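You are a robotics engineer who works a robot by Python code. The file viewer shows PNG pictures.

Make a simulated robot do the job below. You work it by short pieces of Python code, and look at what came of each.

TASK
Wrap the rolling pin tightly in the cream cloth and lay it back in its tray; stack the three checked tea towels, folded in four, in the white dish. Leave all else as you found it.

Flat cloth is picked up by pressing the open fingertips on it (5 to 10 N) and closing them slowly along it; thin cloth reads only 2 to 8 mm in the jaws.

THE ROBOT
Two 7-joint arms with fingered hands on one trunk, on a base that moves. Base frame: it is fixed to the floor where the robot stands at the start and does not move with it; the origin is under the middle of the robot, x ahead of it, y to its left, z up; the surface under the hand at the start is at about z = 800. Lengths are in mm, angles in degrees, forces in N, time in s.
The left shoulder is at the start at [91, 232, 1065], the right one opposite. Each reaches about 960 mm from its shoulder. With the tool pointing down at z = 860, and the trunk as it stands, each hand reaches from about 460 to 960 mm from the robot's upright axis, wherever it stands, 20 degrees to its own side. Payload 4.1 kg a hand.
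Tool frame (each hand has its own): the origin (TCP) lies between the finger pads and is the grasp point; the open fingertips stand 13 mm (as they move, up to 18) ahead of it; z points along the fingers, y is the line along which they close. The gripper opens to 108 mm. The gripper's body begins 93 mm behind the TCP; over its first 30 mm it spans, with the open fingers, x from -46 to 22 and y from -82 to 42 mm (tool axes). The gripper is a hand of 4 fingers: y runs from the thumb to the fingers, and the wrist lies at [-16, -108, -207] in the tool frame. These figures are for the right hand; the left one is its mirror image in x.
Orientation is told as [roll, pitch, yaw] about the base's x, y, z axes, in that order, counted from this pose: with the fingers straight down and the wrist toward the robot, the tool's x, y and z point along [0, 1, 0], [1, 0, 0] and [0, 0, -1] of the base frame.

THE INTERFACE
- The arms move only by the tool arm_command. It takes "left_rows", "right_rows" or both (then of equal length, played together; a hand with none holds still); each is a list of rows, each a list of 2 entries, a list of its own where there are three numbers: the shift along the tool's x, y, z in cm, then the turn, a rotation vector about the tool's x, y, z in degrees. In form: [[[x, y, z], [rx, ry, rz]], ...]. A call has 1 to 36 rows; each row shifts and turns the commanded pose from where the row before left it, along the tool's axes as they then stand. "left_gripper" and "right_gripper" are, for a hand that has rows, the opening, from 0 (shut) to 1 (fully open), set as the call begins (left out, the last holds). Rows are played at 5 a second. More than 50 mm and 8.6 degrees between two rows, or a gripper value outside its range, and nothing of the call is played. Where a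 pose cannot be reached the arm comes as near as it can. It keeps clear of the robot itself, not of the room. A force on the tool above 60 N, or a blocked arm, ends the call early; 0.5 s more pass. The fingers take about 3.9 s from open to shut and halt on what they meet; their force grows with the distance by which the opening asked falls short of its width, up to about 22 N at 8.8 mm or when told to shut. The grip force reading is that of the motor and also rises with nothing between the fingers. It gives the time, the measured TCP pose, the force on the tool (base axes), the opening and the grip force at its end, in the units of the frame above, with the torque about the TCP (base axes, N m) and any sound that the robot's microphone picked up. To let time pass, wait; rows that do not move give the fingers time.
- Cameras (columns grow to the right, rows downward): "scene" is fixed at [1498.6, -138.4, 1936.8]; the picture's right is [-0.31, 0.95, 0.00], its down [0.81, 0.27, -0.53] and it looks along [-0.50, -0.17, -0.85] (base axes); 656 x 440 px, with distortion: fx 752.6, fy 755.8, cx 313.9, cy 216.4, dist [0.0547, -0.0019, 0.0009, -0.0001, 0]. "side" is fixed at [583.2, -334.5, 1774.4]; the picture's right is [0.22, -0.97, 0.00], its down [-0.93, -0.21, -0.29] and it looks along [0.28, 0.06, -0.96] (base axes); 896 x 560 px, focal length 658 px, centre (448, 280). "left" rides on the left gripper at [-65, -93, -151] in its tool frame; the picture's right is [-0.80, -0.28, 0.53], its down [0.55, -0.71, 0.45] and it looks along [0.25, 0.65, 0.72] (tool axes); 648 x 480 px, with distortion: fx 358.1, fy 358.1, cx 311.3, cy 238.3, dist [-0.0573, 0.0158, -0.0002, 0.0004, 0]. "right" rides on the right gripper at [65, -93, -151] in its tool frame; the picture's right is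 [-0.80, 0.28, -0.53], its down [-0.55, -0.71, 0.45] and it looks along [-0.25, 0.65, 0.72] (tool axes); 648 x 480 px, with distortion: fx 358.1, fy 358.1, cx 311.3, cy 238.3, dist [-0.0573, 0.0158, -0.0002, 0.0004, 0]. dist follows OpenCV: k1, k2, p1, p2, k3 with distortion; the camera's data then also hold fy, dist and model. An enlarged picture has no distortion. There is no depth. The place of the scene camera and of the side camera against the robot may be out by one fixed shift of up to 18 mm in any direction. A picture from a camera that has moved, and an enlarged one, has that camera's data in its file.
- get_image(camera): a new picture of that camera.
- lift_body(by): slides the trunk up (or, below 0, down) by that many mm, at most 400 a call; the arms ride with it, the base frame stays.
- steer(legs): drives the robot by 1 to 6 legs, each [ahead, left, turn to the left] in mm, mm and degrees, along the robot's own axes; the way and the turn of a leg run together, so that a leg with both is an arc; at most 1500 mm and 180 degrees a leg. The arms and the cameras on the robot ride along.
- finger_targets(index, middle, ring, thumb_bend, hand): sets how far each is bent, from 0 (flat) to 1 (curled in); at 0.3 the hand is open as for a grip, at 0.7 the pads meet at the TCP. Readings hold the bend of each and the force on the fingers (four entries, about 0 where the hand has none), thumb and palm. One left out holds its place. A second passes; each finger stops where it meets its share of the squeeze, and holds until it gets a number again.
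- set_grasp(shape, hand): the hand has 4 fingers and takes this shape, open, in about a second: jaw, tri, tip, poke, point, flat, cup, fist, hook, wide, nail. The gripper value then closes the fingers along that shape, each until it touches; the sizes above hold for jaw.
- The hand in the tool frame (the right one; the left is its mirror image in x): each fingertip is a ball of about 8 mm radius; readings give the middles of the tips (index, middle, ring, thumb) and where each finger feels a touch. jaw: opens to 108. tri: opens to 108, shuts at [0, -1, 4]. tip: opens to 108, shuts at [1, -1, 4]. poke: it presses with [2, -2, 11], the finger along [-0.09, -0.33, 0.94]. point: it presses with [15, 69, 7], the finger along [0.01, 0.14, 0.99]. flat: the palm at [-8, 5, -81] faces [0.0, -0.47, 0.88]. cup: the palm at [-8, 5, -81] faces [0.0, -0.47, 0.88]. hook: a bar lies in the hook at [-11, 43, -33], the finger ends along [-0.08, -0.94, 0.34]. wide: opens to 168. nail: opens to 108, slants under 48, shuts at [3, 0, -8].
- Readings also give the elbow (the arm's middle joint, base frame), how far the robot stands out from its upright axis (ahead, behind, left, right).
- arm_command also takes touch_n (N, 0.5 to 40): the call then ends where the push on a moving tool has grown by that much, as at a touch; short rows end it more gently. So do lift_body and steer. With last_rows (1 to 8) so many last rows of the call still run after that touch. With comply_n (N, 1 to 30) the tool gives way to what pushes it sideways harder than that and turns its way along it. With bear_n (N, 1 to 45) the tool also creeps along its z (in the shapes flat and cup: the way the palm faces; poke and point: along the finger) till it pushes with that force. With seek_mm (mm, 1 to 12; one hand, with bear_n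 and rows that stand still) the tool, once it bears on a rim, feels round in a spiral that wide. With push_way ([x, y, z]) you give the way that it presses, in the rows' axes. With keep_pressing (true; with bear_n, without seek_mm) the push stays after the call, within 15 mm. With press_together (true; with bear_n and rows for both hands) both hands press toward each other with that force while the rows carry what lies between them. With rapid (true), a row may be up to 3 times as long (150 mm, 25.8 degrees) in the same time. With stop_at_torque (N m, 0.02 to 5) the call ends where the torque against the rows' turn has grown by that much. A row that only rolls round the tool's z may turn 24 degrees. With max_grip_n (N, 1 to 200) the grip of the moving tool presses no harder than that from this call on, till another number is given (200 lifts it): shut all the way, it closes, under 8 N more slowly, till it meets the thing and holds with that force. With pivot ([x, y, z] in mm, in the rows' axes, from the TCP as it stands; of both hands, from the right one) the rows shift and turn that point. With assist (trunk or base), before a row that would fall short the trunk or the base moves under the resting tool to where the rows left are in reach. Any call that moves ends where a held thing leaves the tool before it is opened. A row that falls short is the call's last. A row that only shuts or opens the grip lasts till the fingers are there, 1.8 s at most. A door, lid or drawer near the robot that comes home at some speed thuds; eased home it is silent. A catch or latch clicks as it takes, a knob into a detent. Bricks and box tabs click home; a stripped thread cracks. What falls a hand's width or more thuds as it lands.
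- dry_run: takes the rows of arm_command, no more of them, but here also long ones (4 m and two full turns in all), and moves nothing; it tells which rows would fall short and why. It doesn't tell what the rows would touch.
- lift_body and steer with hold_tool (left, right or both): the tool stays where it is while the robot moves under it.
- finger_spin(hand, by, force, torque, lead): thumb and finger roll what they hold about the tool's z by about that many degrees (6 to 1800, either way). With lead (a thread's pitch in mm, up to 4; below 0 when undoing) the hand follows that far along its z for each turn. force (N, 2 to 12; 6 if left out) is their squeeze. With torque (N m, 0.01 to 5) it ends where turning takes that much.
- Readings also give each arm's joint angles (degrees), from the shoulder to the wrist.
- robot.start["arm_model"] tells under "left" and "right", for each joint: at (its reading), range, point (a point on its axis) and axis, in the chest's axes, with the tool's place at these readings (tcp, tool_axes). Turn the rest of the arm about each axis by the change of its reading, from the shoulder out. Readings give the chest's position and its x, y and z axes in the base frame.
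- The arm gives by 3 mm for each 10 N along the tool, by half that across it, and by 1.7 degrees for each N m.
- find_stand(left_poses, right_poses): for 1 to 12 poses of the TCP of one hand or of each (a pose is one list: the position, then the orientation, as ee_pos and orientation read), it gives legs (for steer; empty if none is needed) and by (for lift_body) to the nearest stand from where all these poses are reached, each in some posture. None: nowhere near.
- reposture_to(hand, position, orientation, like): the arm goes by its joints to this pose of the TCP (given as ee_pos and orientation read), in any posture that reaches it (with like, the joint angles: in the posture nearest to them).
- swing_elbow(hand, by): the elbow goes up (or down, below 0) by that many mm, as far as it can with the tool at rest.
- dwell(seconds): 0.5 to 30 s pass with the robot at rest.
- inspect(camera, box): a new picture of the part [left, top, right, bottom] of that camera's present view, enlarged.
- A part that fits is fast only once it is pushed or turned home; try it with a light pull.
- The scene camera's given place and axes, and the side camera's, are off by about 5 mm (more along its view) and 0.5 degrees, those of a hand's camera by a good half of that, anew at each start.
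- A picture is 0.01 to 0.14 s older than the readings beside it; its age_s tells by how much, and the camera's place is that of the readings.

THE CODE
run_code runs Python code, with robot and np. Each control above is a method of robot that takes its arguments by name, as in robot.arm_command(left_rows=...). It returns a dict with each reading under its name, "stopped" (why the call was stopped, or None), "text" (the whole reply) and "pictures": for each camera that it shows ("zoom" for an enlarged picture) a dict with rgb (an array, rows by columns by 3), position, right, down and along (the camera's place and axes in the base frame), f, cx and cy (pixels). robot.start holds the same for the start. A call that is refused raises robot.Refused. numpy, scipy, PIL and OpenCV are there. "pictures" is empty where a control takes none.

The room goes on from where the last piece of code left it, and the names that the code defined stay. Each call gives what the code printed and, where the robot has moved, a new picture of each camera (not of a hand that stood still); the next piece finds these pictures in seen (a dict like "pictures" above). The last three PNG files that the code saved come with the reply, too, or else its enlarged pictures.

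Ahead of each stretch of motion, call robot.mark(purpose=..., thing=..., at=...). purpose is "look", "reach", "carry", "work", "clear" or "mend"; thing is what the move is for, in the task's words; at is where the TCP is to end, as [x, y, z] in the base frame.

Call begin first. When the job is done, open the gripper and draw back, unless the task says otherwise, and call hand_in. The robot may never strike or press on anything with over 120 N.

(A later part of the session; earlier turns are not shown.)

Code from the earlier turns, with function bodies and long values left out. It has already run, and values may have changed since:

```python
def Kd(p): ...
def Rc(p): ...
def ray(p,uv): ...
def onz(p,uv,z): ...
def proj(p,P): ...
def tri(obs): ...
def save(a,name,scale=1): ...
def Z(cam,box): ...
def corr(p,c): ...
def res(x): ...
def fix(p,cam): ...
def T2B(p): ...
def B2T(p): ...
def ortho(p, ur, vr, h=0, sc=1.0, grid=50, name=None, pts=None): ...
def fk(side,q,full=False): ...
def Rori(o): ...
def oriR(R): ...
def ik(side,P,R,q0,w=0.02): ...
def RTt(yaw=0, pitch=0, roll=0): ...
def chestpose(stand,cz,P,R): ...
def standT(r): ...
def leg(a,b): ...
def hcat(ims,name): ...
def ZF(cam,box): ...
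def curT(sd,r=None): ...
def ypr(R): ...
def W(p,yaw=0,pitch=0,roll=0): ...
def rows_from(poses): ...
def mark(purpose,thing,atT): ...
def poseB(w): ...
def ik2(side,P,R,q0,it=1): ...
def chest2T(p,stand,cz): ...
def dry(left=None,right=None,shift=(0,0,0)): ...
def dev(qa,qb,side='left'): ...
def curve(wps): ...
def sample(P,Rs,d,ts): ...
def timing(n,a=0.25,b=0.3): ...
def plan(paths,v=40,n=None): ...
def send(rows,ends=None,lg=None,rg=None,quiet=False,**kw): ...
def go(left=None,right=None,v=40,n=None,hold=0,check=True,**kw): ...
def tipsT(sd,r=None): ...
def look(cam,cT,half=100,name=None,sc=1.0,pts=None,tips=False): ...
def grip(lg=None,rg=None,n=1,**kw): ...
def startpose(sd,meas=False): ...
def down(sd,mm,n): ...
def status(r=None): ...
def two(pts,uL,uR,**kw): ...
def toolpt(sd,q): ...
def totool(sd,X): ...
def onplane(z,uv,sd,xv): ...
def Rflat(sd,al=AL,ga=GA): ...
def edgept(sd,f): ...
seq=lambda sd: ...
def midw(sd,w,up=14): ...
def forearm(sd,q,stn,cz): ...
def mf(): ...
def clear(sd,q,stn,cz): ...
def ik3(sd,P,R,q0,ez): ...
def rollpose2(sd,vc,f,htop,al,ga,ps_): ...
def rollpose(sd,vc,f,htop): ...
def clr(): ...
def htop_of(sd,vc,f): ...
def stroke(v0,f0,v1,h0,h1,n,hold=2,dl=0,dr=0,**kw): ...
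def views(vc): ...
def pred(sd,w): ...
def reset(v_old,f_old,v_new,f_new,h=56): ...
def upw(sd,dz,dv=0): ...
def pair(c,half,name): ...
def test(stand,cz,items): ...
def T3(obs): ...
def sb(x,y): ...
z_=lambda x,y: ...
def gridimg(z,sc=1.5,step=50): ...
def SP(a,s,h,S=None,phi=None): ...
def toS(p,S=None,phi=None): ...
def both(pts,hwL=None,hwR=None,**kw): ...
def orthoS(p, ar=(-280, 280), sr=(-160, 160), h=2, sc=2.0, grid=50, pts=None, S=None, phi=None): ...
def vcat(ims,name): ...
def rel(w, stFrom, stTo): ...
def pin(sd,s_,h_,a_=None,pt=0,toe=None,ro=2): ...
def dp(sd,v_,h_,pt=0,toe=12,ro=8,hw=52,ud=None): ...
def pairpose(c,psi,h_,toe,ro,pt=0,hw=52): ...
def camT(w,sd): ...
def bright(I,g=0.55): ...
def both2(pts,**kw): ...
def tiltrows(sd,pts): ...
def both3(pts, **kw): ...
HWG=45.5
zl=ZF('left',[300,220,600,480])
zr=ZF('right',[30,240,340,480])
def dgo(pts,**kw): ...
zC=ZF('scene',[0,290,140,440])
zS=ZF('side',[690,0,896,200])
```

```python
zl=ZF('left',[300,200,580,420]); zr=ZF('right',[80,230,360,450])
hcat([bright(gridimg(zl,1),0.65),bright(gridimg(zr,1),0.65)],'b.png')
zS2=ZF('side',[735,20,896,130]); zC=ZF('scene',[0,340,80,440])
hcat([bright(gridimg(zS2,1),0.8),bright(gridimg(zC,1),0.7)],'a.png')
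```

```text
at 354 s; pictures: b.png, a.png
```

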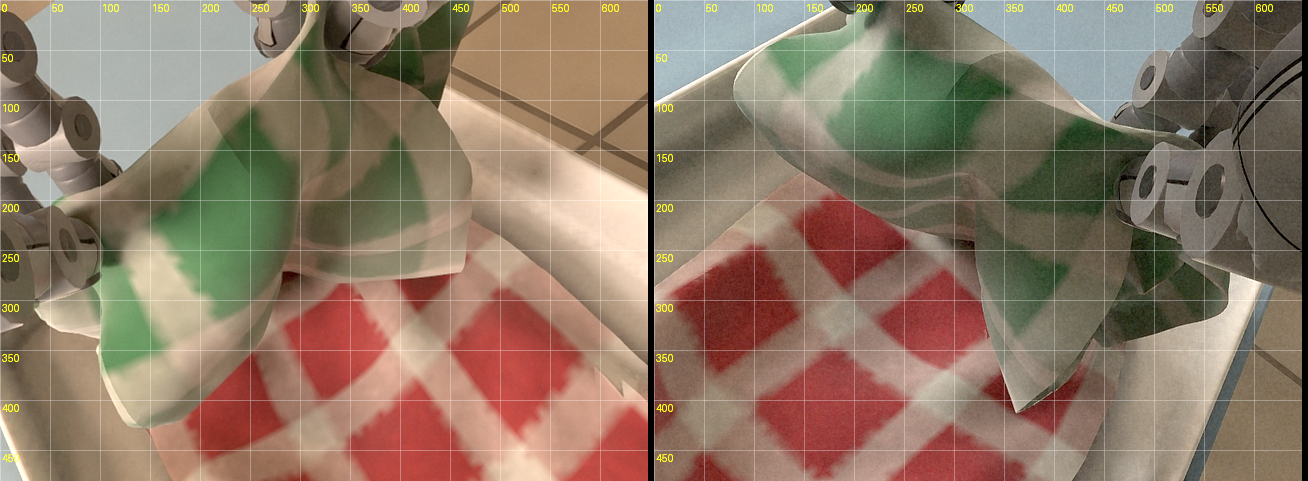

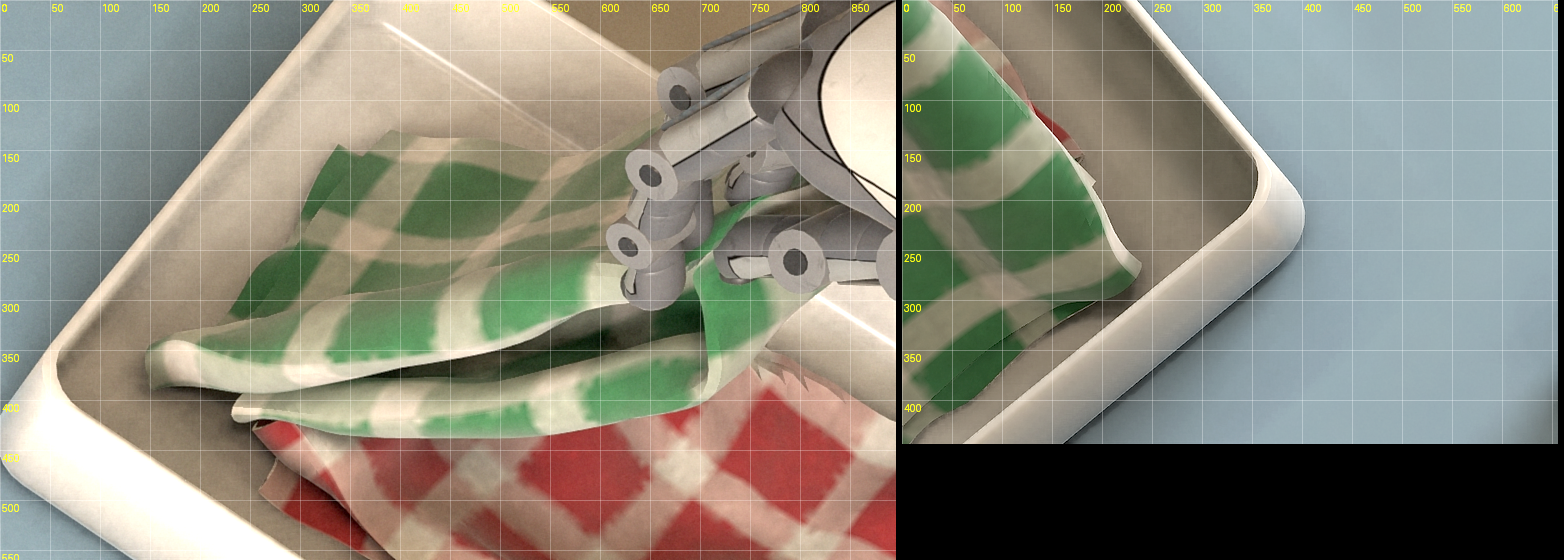

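```python
r=dgo([(-432,139,13),(-467,96,11),(-484,62,8)],v=16)
zS2=ZF('side',[720,10,896,210])
zl=ZF('left',[200,120,648,480]); zr=ZF('right',[0,120,448,480])
hcat([bright(gridimg(zl,1),0.7),bright(gridimg(zr,1),0.7)],'b.png')
hcat([bright(gridimg(zS2,1),0.8)],'a.png')
```

```text
t 357.5 stopped None stand [  916.8 -1052.3    89.9] cz 1274.2
left [ 873.4 -484.3   62.6] [-13.6   8.   -9.2] F [3.3 1.5 0.1] Tq(tool,Ncm) [  9.5  36.8 -16.8] w 0.0 g 21.8 ff [0.1, 0.1, 0.0, 0.0, 0.1, 0.0] q [ 44.  43. -79. 117.   5. -62.  88.]
    tips [[-14.0, 6.4, 3.1], [9.2, 7.8, 5.2], [27.2, -0.5, 0.3], [-1.6, -6.7, 2.2]] touch None
right [ 964.3 -483.8   61.2] [14.   8.3  9. ] F [-0.8  0.6  1.5] Tq(tool,Ncm) [ 21.4  36.9 -21.9] w 0.0 g 21.8 ff [0.0, 0.0, 0.0, 0.0, 0.1, 0.1] q [ 44.  44. -80. 117.   5. -62.  89.]
    tips [[9.6, 6.8, 6.1], [-10.0, 6.3, 5.3], [-27.2, -0.2, -0.1], [0.7, -7.3, 3.3]] touch None
at 358 s; pictures: scene, right, left, side, b.png, a.png
```

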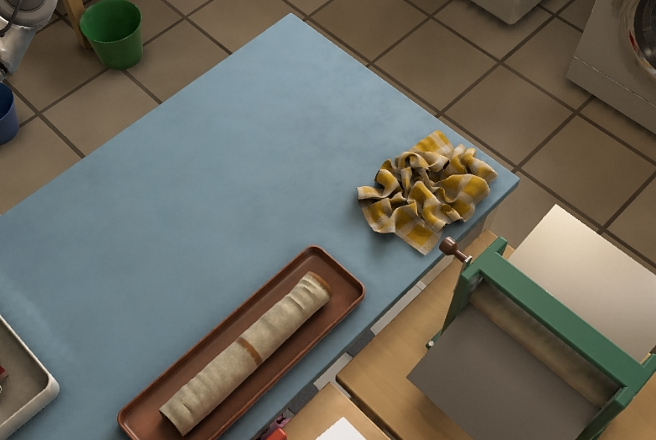

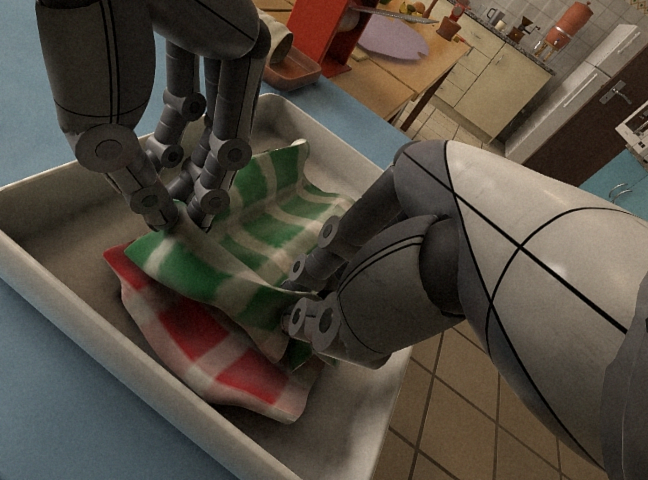

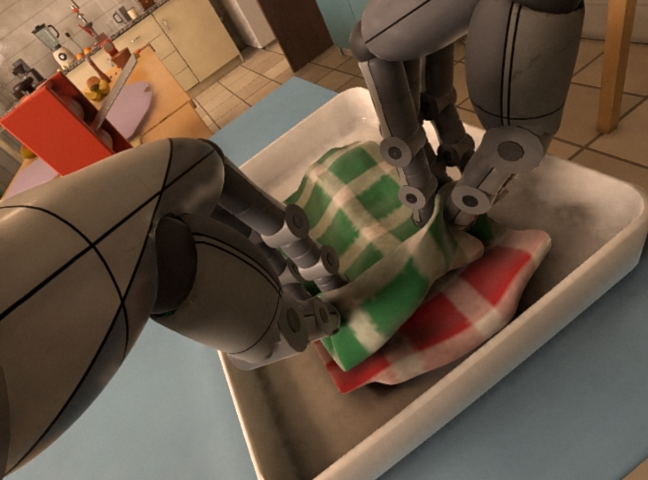

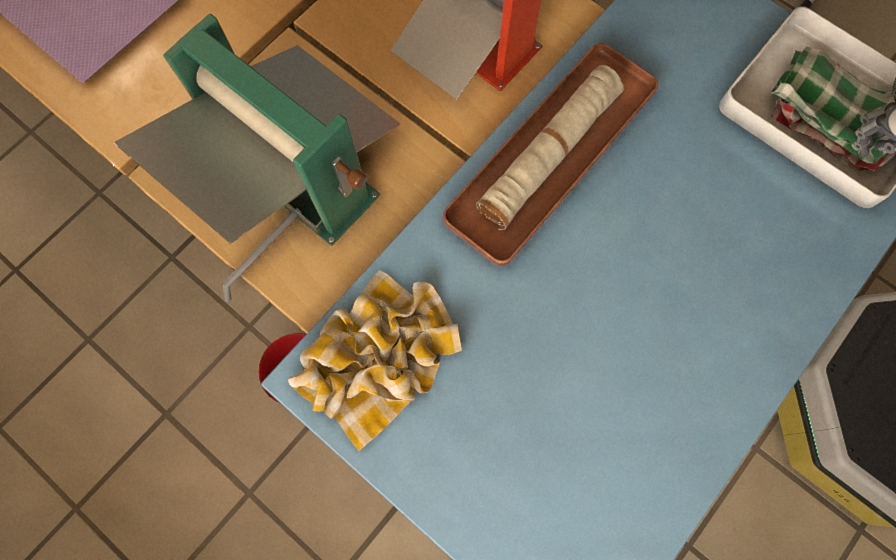

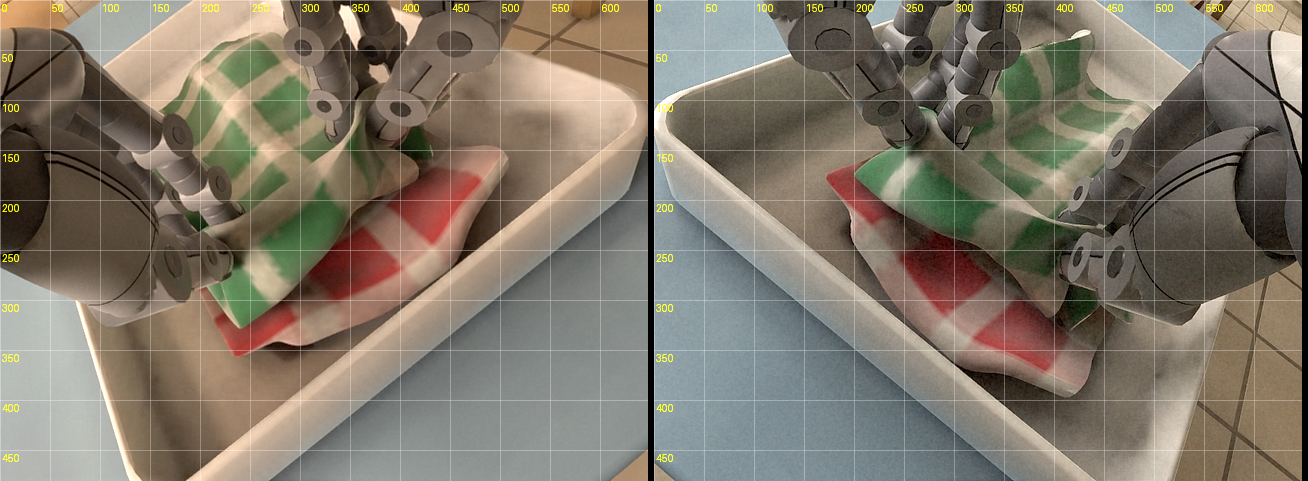

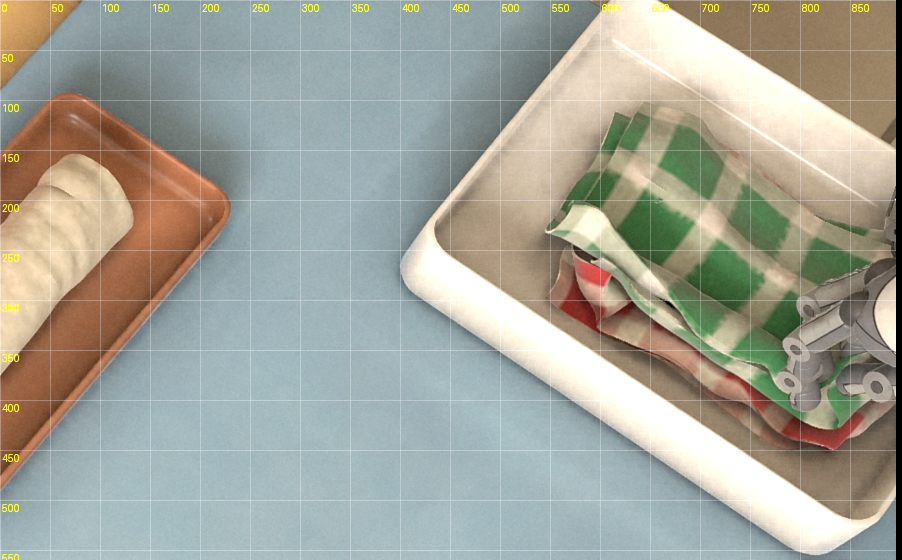

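```python
zS2=ZF('side',[755,45,865,150]); zC=ZF('scene',[0,340,50,410])
zr=ZF('right',[220,110,380,240])
hcat([bright(gridimg(zS2,1),0.8),bright(gridimg(zr,1),0.7)],'a.png')
```

```text
at 358 s; pictures: a.png
```

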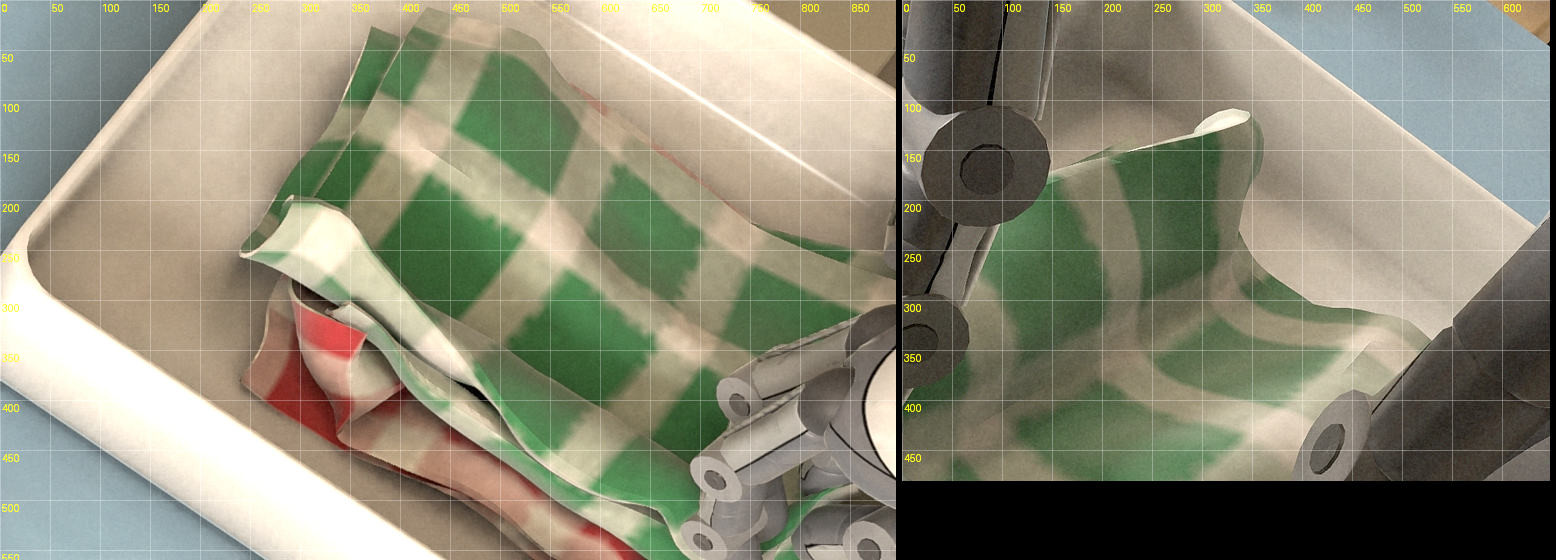

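```python
r=go(left=[dp('left',-472,60,8,toe=14,ro=9,hw=HWG,ud=917),dp('left',-461,55,7,toe=14,ro=9,hw=HWG,ud=915)],right=[dp('right',-477,60,8,toe=14,ro=9,hw=HWG,ud=917),dp('right',-470,55,7,toe=14,ro=9,hw=HWG,ud=915)],v=8)
zS2=ZF('side',[755,45,896,180]); zr=ZF('right',[60,80,420,420])
hcat([bright(gridimg(zS2,1),0.8),bright(gridimg(zr,1),0.7)],'a.png')
```

```text
t 359.1 stopped None stand [  916.8 -1052.3    89.9] cz 1273.0
left [ 869.6 -461.6   54.5] [-14.4   7.   -8.8] F [ 2.  -0.9  0.4] Tq(tool,Ncm) [ -9.9   5.9 -16.1] w 0.0 g 21.8 ff [0.1, 0.0, 0.1, 0.0, 0.0, 0.0] q [ 46.  43. -80. 113.   9. -58.  86.]
    tips [[-14.0, 6.4, 3.1], [9.2, 7.8, 5.2], [27.2, -0.5, 0.3], [-1.6, -6.7, 2.2]] touch None
right [ 960.2 -469.4   55.5] [14.1  7.1  8.9] F [-1.7  1.2  1.1] Tq(tool,Ncm) [ 30.6  10.9 -10.2] w 0.0 g 22.1 ff [0.1, 0.0, 0.0, 0.0, 0.0, 0.0] q [ 46.  42. -80. 114.   8. -60.  88.]
    tips [[9.6, 6.8, 6.1], [-10.0, 6.3, 5.3], [-27.2, -0.2, -0.1], [0.7, -7.3, 3.3]] touch None
at 359 s; pictures: scene, right, left, side, a.png
```

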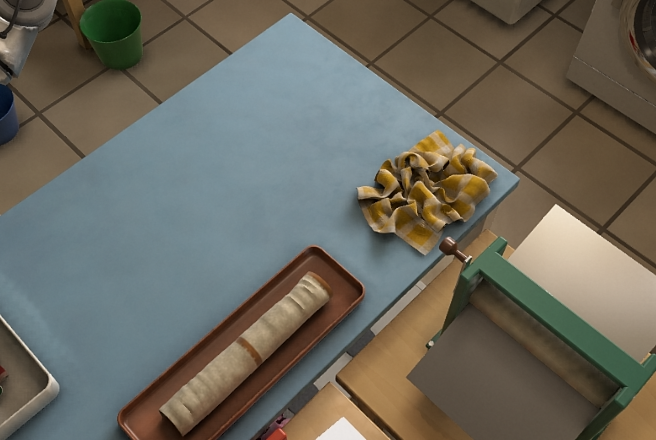

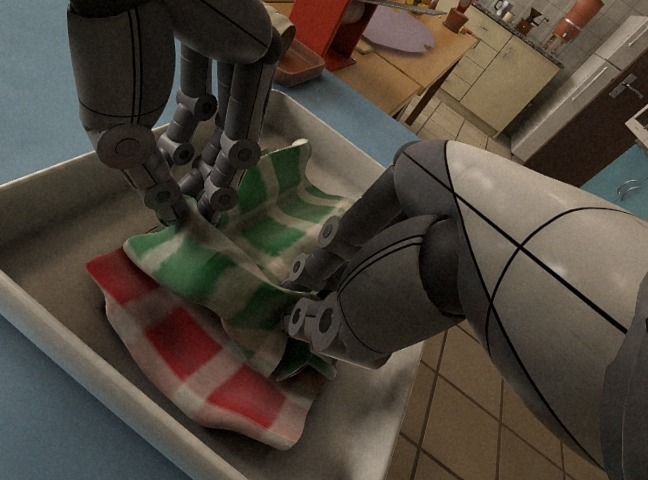

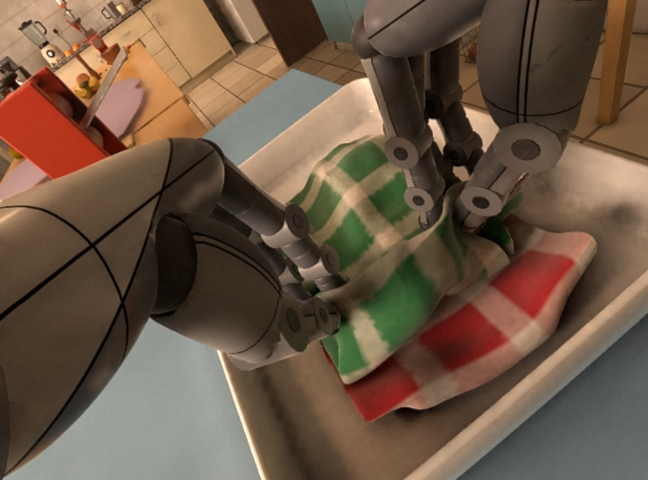

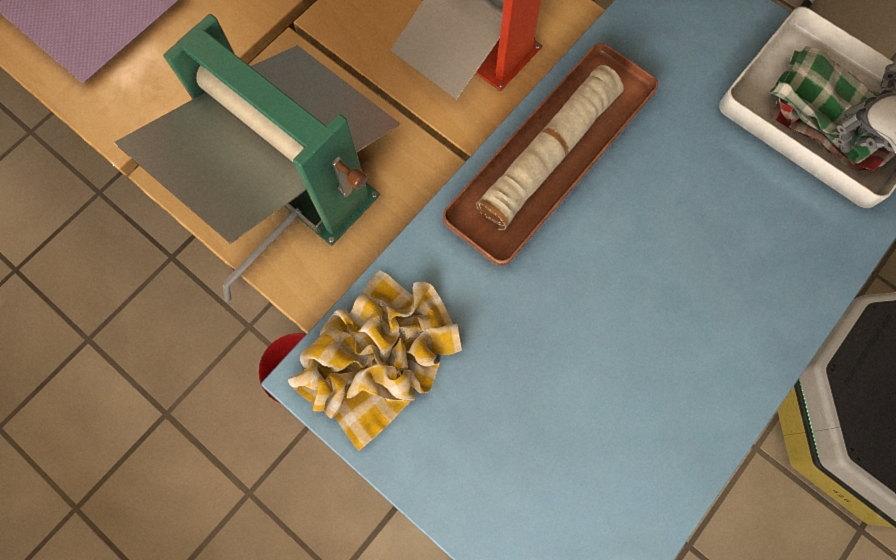

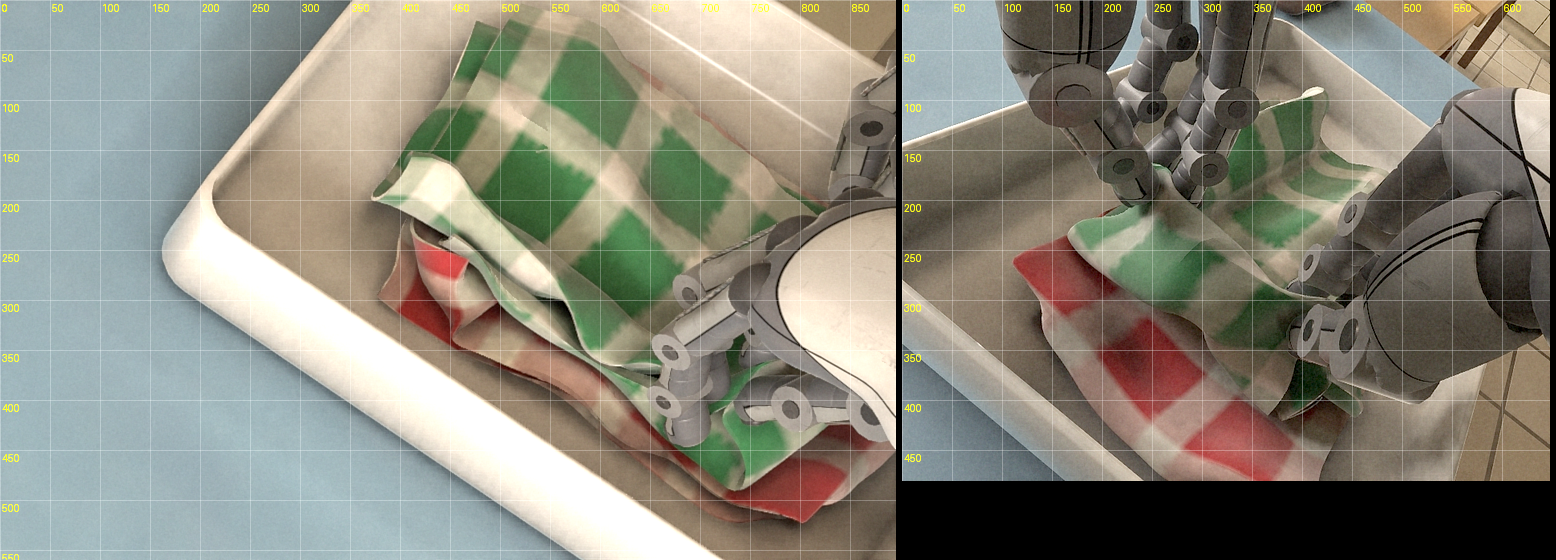

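```python
def dgo2(pts,**kw):
    return go(left=[dp('left',v_+dl,h_,pt,toe=14,ro=9,hw=HWG,ud=916) for v_,h_,pt,dl in pts],right=[dp('right',v_,h_,pt,toe=14,ro=9,hw=HWG,ud=916) for v_,h_,pt,dl in pts],**kw)
r=dgo2([(-478,54,6,4),(-485,49,5,3)],v=9,quiet=True)
mark('clear','green tea towel',(916,-480,85))
r=dgo2([(-484,50,4,3),(-482,56,3,2)],n=5,lg=0.28,rg=0.28,quiet=True)
r=dgo2([(-481,66,2,2),(-480,84,2,2)],n=3)
zS2=ZF('side',[755,45,896,180]); zr=ZF('right',[40,60,440,440]); zl=ZF('left',[220,60,620,440])
hcat([bright(gridimg(zS2,1),0.8)],'a.png'); hcat([bright(gridimg(zl,1),0.7),bright(gridimg(zr,1),0.7)],'b.png')
```

```text
t 362.5 stopped None stand [  916.8 -1052.3    89.9] cz 1273.3
left [ 871.  -478.8   83.4] [-14.1   1.8  -8.7] F [ 0.9 -0.1 -0.5] Tq(tool,Ncm) [-8.2  7.2  1.5] w 30.0 g 0.1 ff [0.1, 0.0, 0.0, 0.1, 0.1, 0.0] q [ 50.  44. -78. 118.  18. -65.  85.]
    tips [[-9.2, 23.0, 4.4], [9.7, 23.2, 3.0], [27.0, 23.1, -0.6], [1.2, -24.0, 2.7]] touch None
right [ 961.3 -481.    83.3] [14.   2.4  9.3] F [ 0.8 -0.   0.4] Tq(tool,Ncm) [21.5 13.7 15.3] w 30.2 g 0.1 ff [0.0, 0.0, 0.0, 0.0, 0.1, 0.0] q [ 50.  44. -79. 119.  17. -64.  87.]
    tips [[8.0, 23.2, 5.1], [-9.6, 23.2, 4.6], [-27.8, 23.1, 0.0], [-2.4, -24.1, 3.8]] touch None
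at 363 s; pictures: scene, right, left, side, a.png, b.png
```

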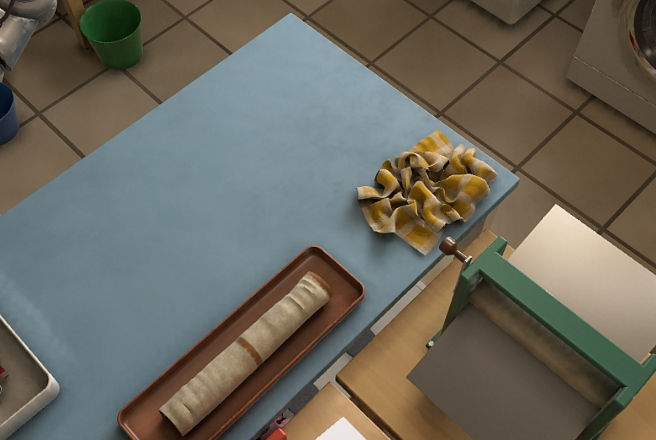

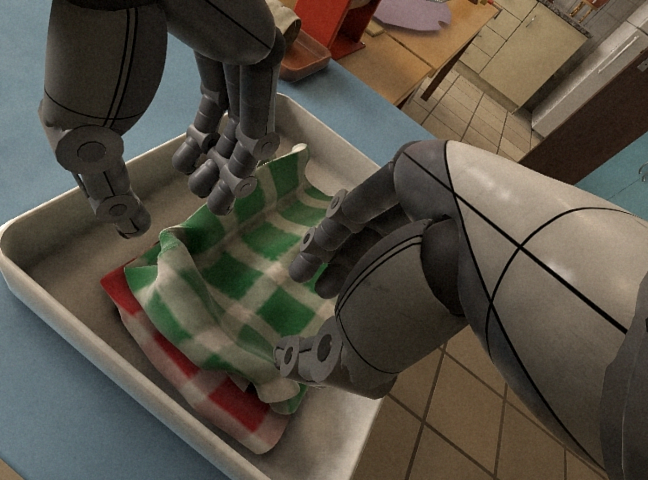

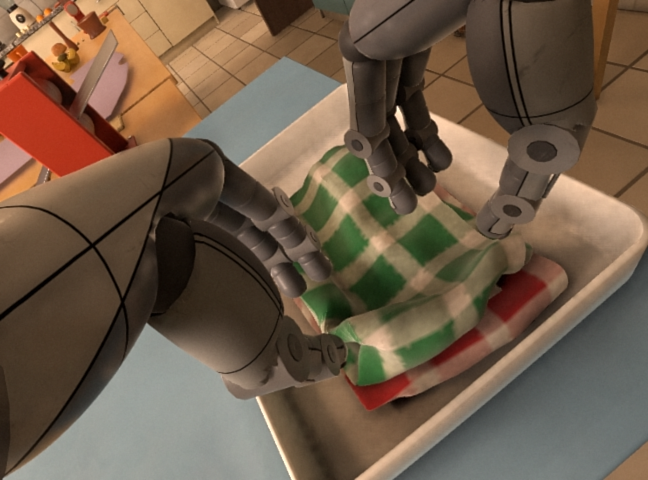

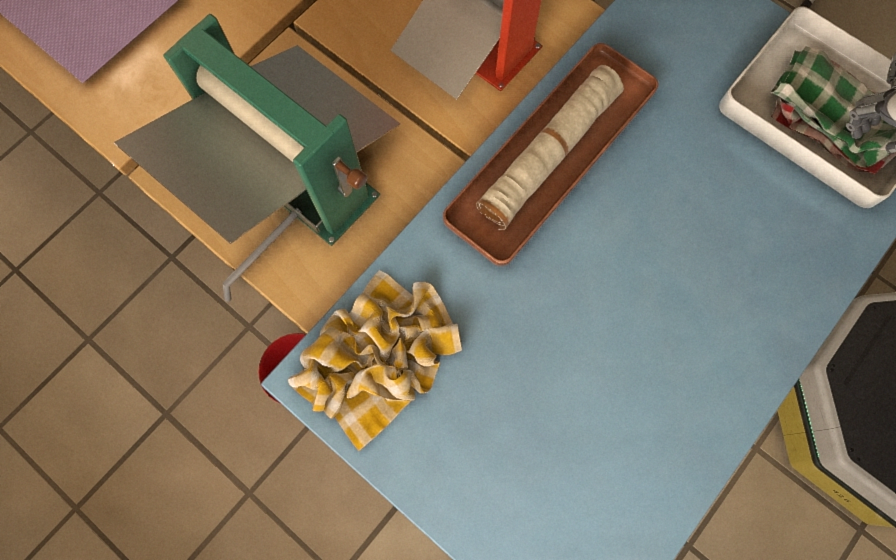

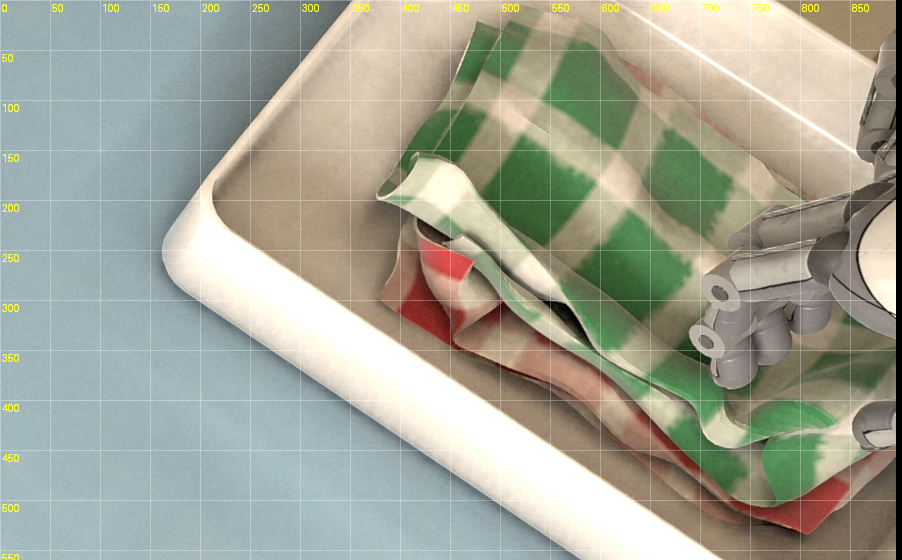

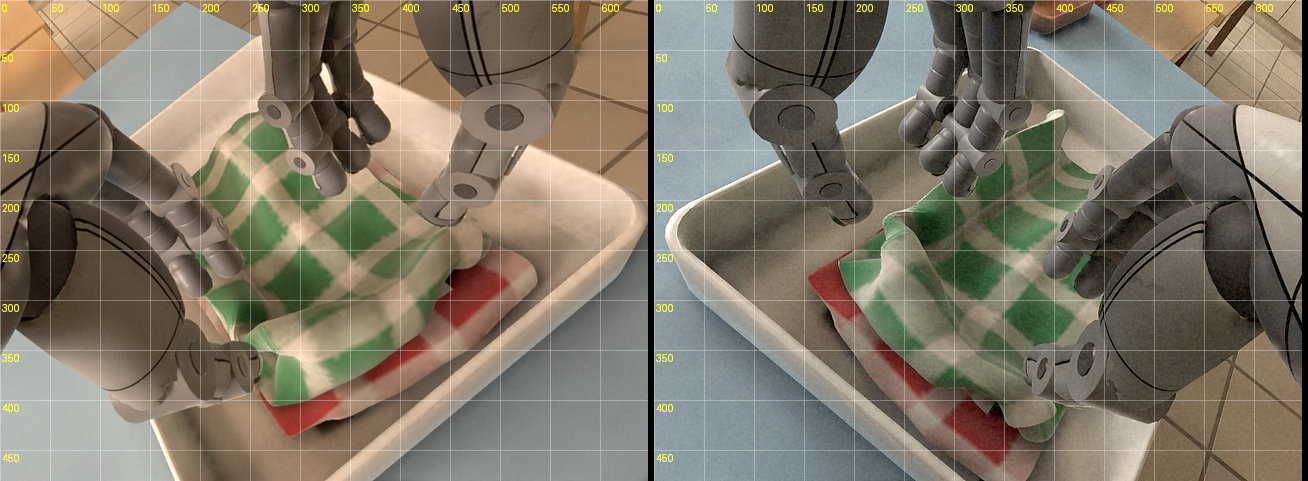

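```python
print('wall far top',T3([(zS2,(415,154)),(zr,(406,112))]))
print('wall top 2',T3([(zS2,(455,165)),(zr,(385,122))]))
print('spine left ridge',T3([(zS2,(745,440)),(zr,(232,218))]))
print('green near-left corner',T3([(zS2,(775,505)),(zr,(186,259)),(zl,(275,405))]))
print('red near-left corner',T3([(zS2,(808,533)),(zr,(155,276)),(zl,(288,436))]))
zC=ZF('scene',[0,345,45,400])
hcat([bright(gridimg(zC,1),0.6),bright(gridimg(ZF('side',[760,70,830,140]),1),0.8)],'a.png')
```

```text
wall far top (array([ 876.7, -315.4,   49.1]), [4.4, 4.4])
wall top 2 (array([ 875.8, -333.5,   49.5]), [10.4, 10.4])
spine left ridge (array([ 861.1, -475. ,   40.9]), [1.1, 1.1])
green near-left corner (array([ 858.9, -500.5,   24.6]), [0.7, 1.5, 1.3])
red near-left corner (array([ 856.3, -515.9,   24.8]), [0.7, 1.3, 0.8])
at 363 s; pictures: a.png
```

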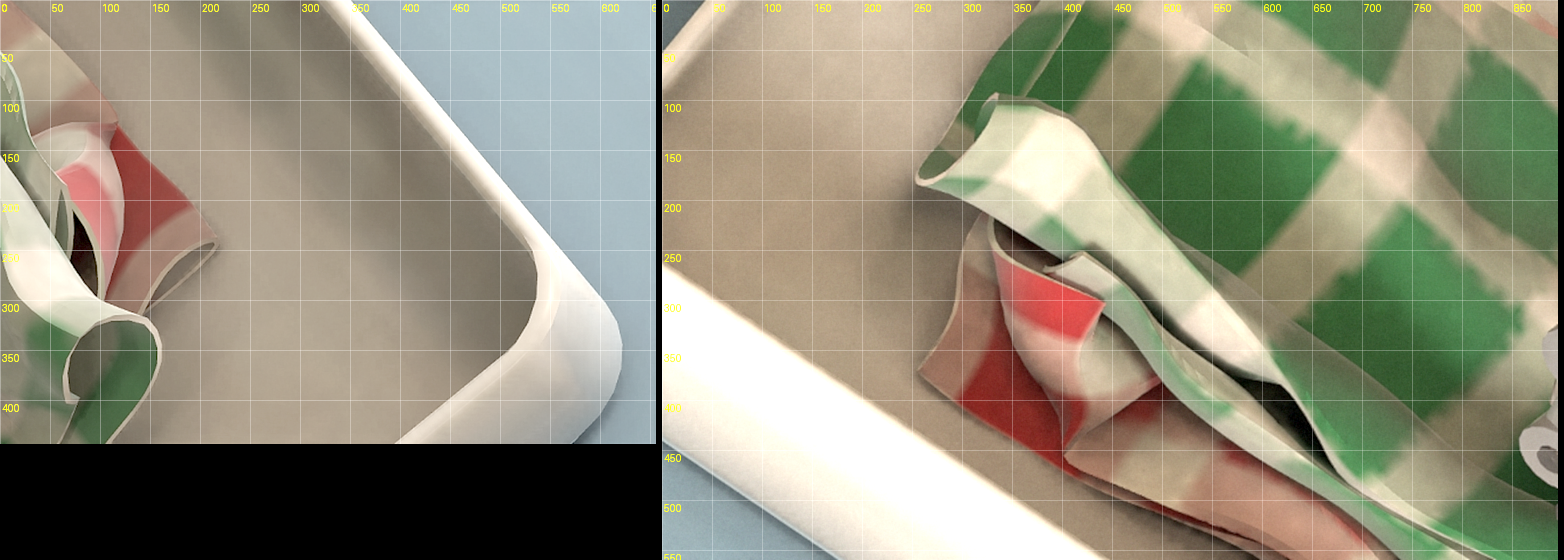

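```python
zS3=ZF('side',[760,70,830,140])
for nm,a,b in[('ear tip',(441,302),(58,175)),('hinge near',(405,458),(117,123)),('hinge far',(332,225),(103,298)),('red lower corner',(258,372),(217,245)),('green loop outer',(256,180),(160,350)),('green loop top',(333,95),(66,375)),('green lower corner',(385,270),(72,262)),('green lower edge',(420,254),(58,245)),('ear near edge',(495,382),(32,137))]:
    print(nm,T3([(zS3,a),(zC,b)]))
print(tipsT('left').round(0))
```

```text
ear tip (array([ 867.6, -354.9,   34.1]), [1.1, 1.1])
hinge near (array([ 854.9, -370.7,    7.6]), [0.2, 0.2])
hinge far (array([ 874.4, -330. ,   28.8]), [0.2, 0.2])
red lower corner (array([ 854.9, -337.2,    5. ]), [0.1, 0.1])
green loop outer (array([ 872.2, -312.7,   30.5]), [0.4, 0.4])
green loop top (array([ 886.3, -313.5,   44.7]), [0.1, 0.1])
green lower corner (array([ 875.4, -343.3,   24.4]), [0.6, 0.6])
green lower edge (array([ 875.7, -345.4,   31.6]), [2.0, 2.0])
ear near edge (array([ 868.1, -373. ,   22.1]), [2.0, 2.0])
[[ 886. -459.   81.]
 [ 868. -454.   80.]
 [ 851. -450.   81.]
 [ 864. -502.   80.]]
at 363 s; pictures: 780_zoom.png
```

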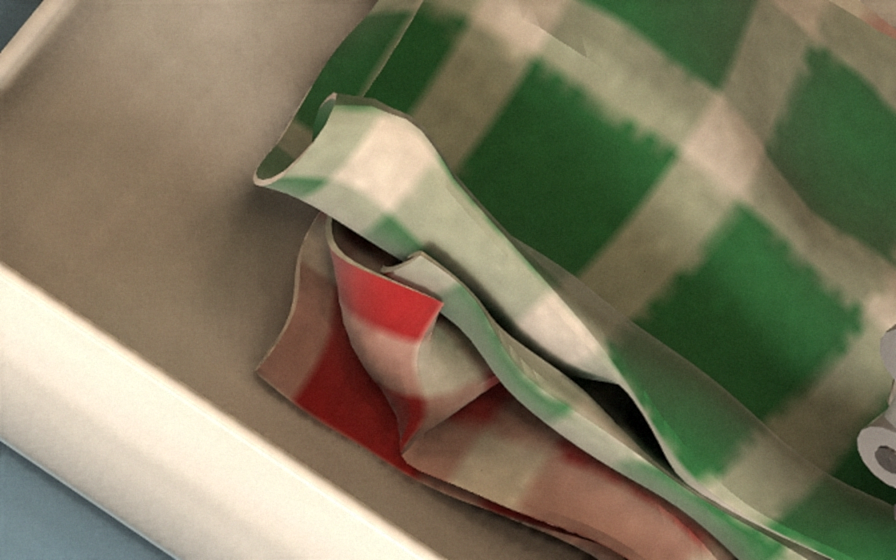

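```python
pS=ZF('side',[740,30,896,190]); pRr=ZF('right',[150,100,400,400]); pLl=ZF('left',[270,100,560,400])
ims=[]
for h_ in(15,25):
    row=[ortho(p,(830,1020),(-530,-290),h=h_,sc=2,grid=20) for p in(pS,pRr,pLl)]
    ims.append(row)
hcat([bright(i,0.75) for i in ims[0]],'a.png'); hcat([bright(i,0.75) for i in ims[1]],'b.png')
```

```text
at 363 s; pictures: a.png, b.png
```

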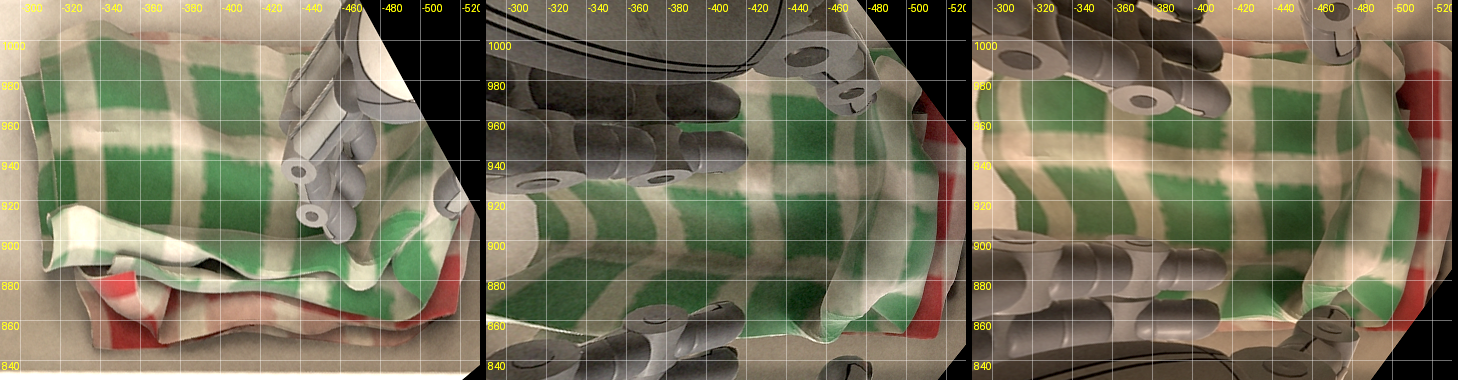

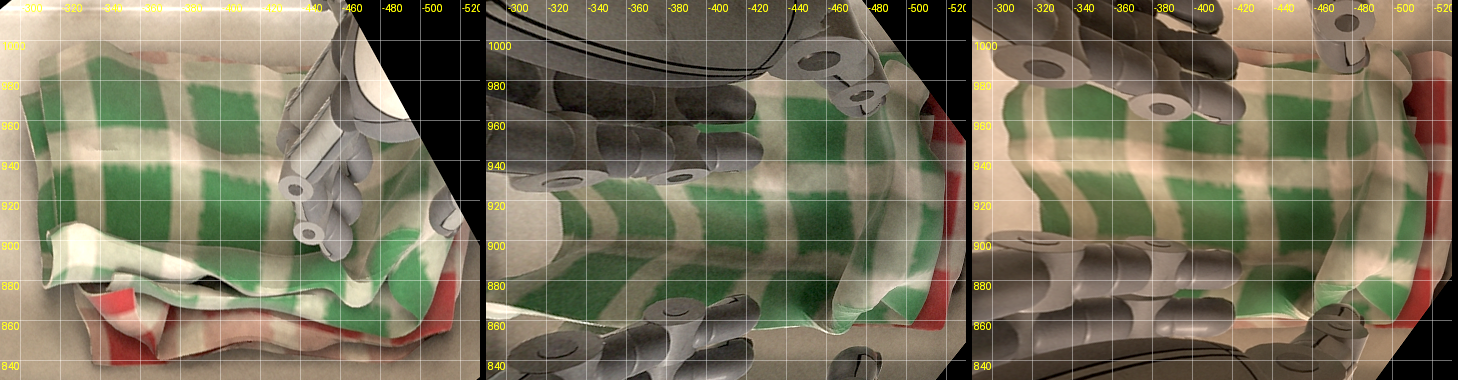

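```python
yS=ZF('side',[270,255,490,465]); yC=ZF('scene',[345,115,510,265])
hcat([gridimg(yS,1.3)],'a.png'); hcat([gridimg(yC,1.6)],'b.png')
hcat([ortho(yS,(-10,280),(-230,20),h=10,sc=2.6,grid=20),ortho(yC,(-10,280),(-230,20),h=10,sc=2.6,grid=20)],'c.png')
```

```text
at 363 s; pictures: a.png, b.png, c.png
```

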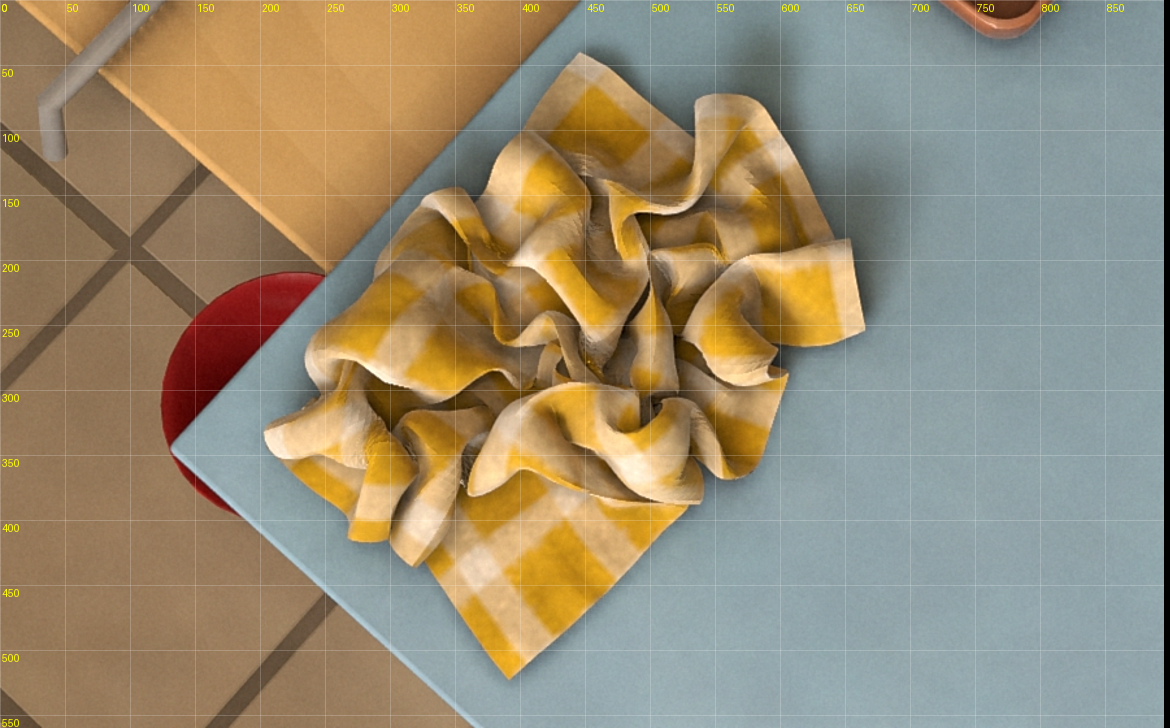

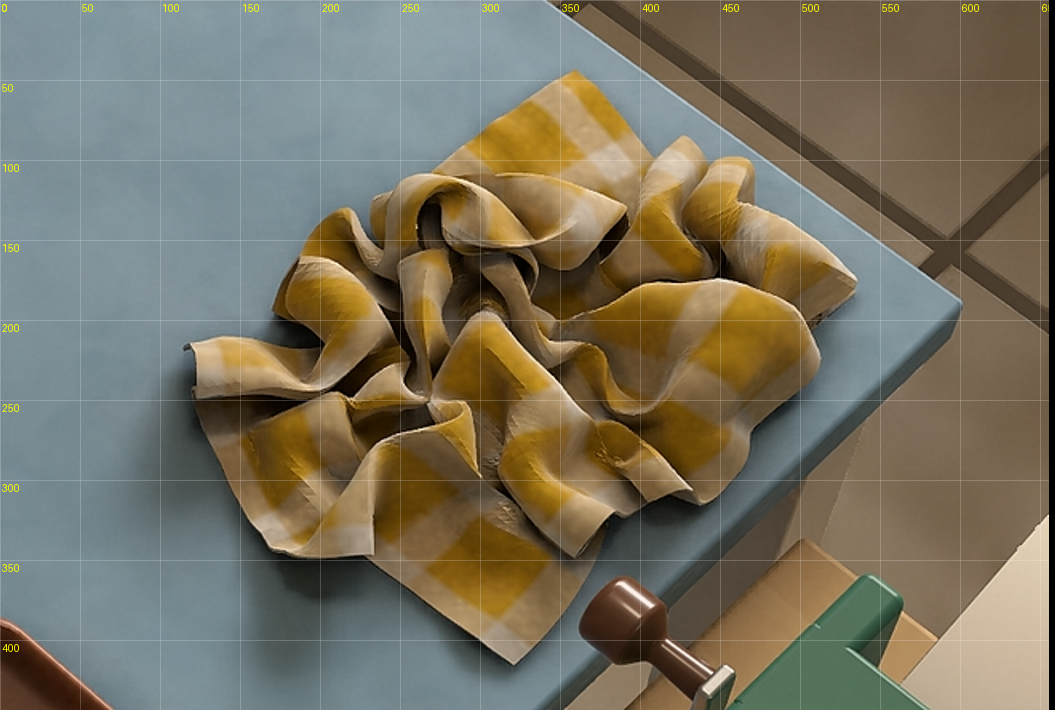

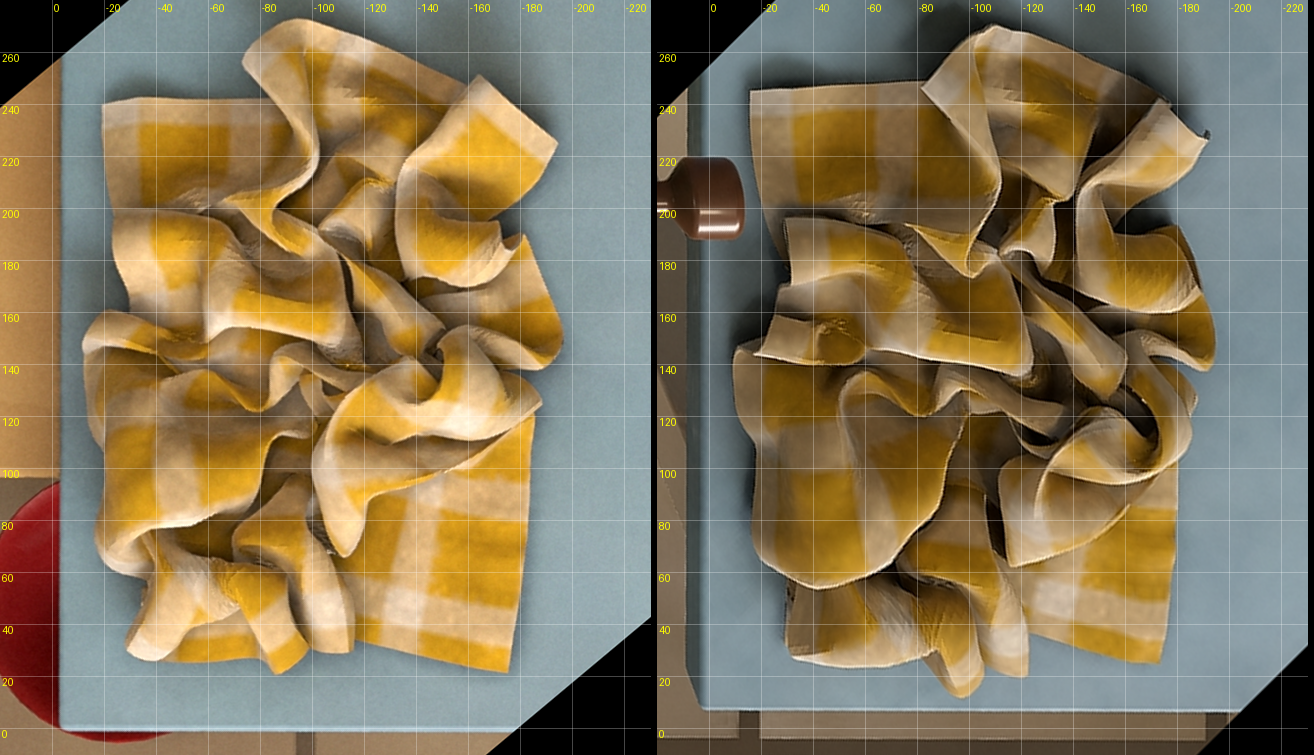

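```python
for nm,a,b in[('flap far end',(654,184),(121,249)),('flap near end',(665,253),(119,215)),('A',(391,522),(359,44)),('flap root near',(597,267),(195,217)),('arch top',(535,245),(243,218)),('arch near',(598,285),(187,162)),('low edge',(606,289),(171,196)),('low edge2',(567,368),(215,130)),('right hump',(575,75),(170,344))]:
    print(nm,T3([(yS,a),(yC,b)]))
z1=ZF('side',[410,300,480,385]); z2=ZF('scene',[350,160,415,225])
hcat([gridimg(z1,1),gridimg(z2,1)],'a.png')
```

```text
flap far end (array([ 249.4, -167.2,   23.6]), [1.0, 1.0])
flap near end (array([ 225.2, -193.2,    6.8]), [0.8, 0.8])
A (array([  21.5, -174.6,    4.6]), [0.5, 0.5])
flap root near (array([ 193.3, -165.3,    0.6]), [4.9, 4.9])
arch top (array([ 180.5, -135.8,   16.6]), [1.9, 1.9])
arch near (array([ 183.9, -179.1,   34.7]), [1.6, 1.6])
low edge (array([ 190. , -181.3,    2.5]), [0.2, 0.2])
low edge2 (array([ 141.4, -192.6,   12.2]), [1.6, 1.6])
right hump (array([272.9, -98.1,  24.1]), [7.1, 7.1])
at 363 s; pictures: a.png
```

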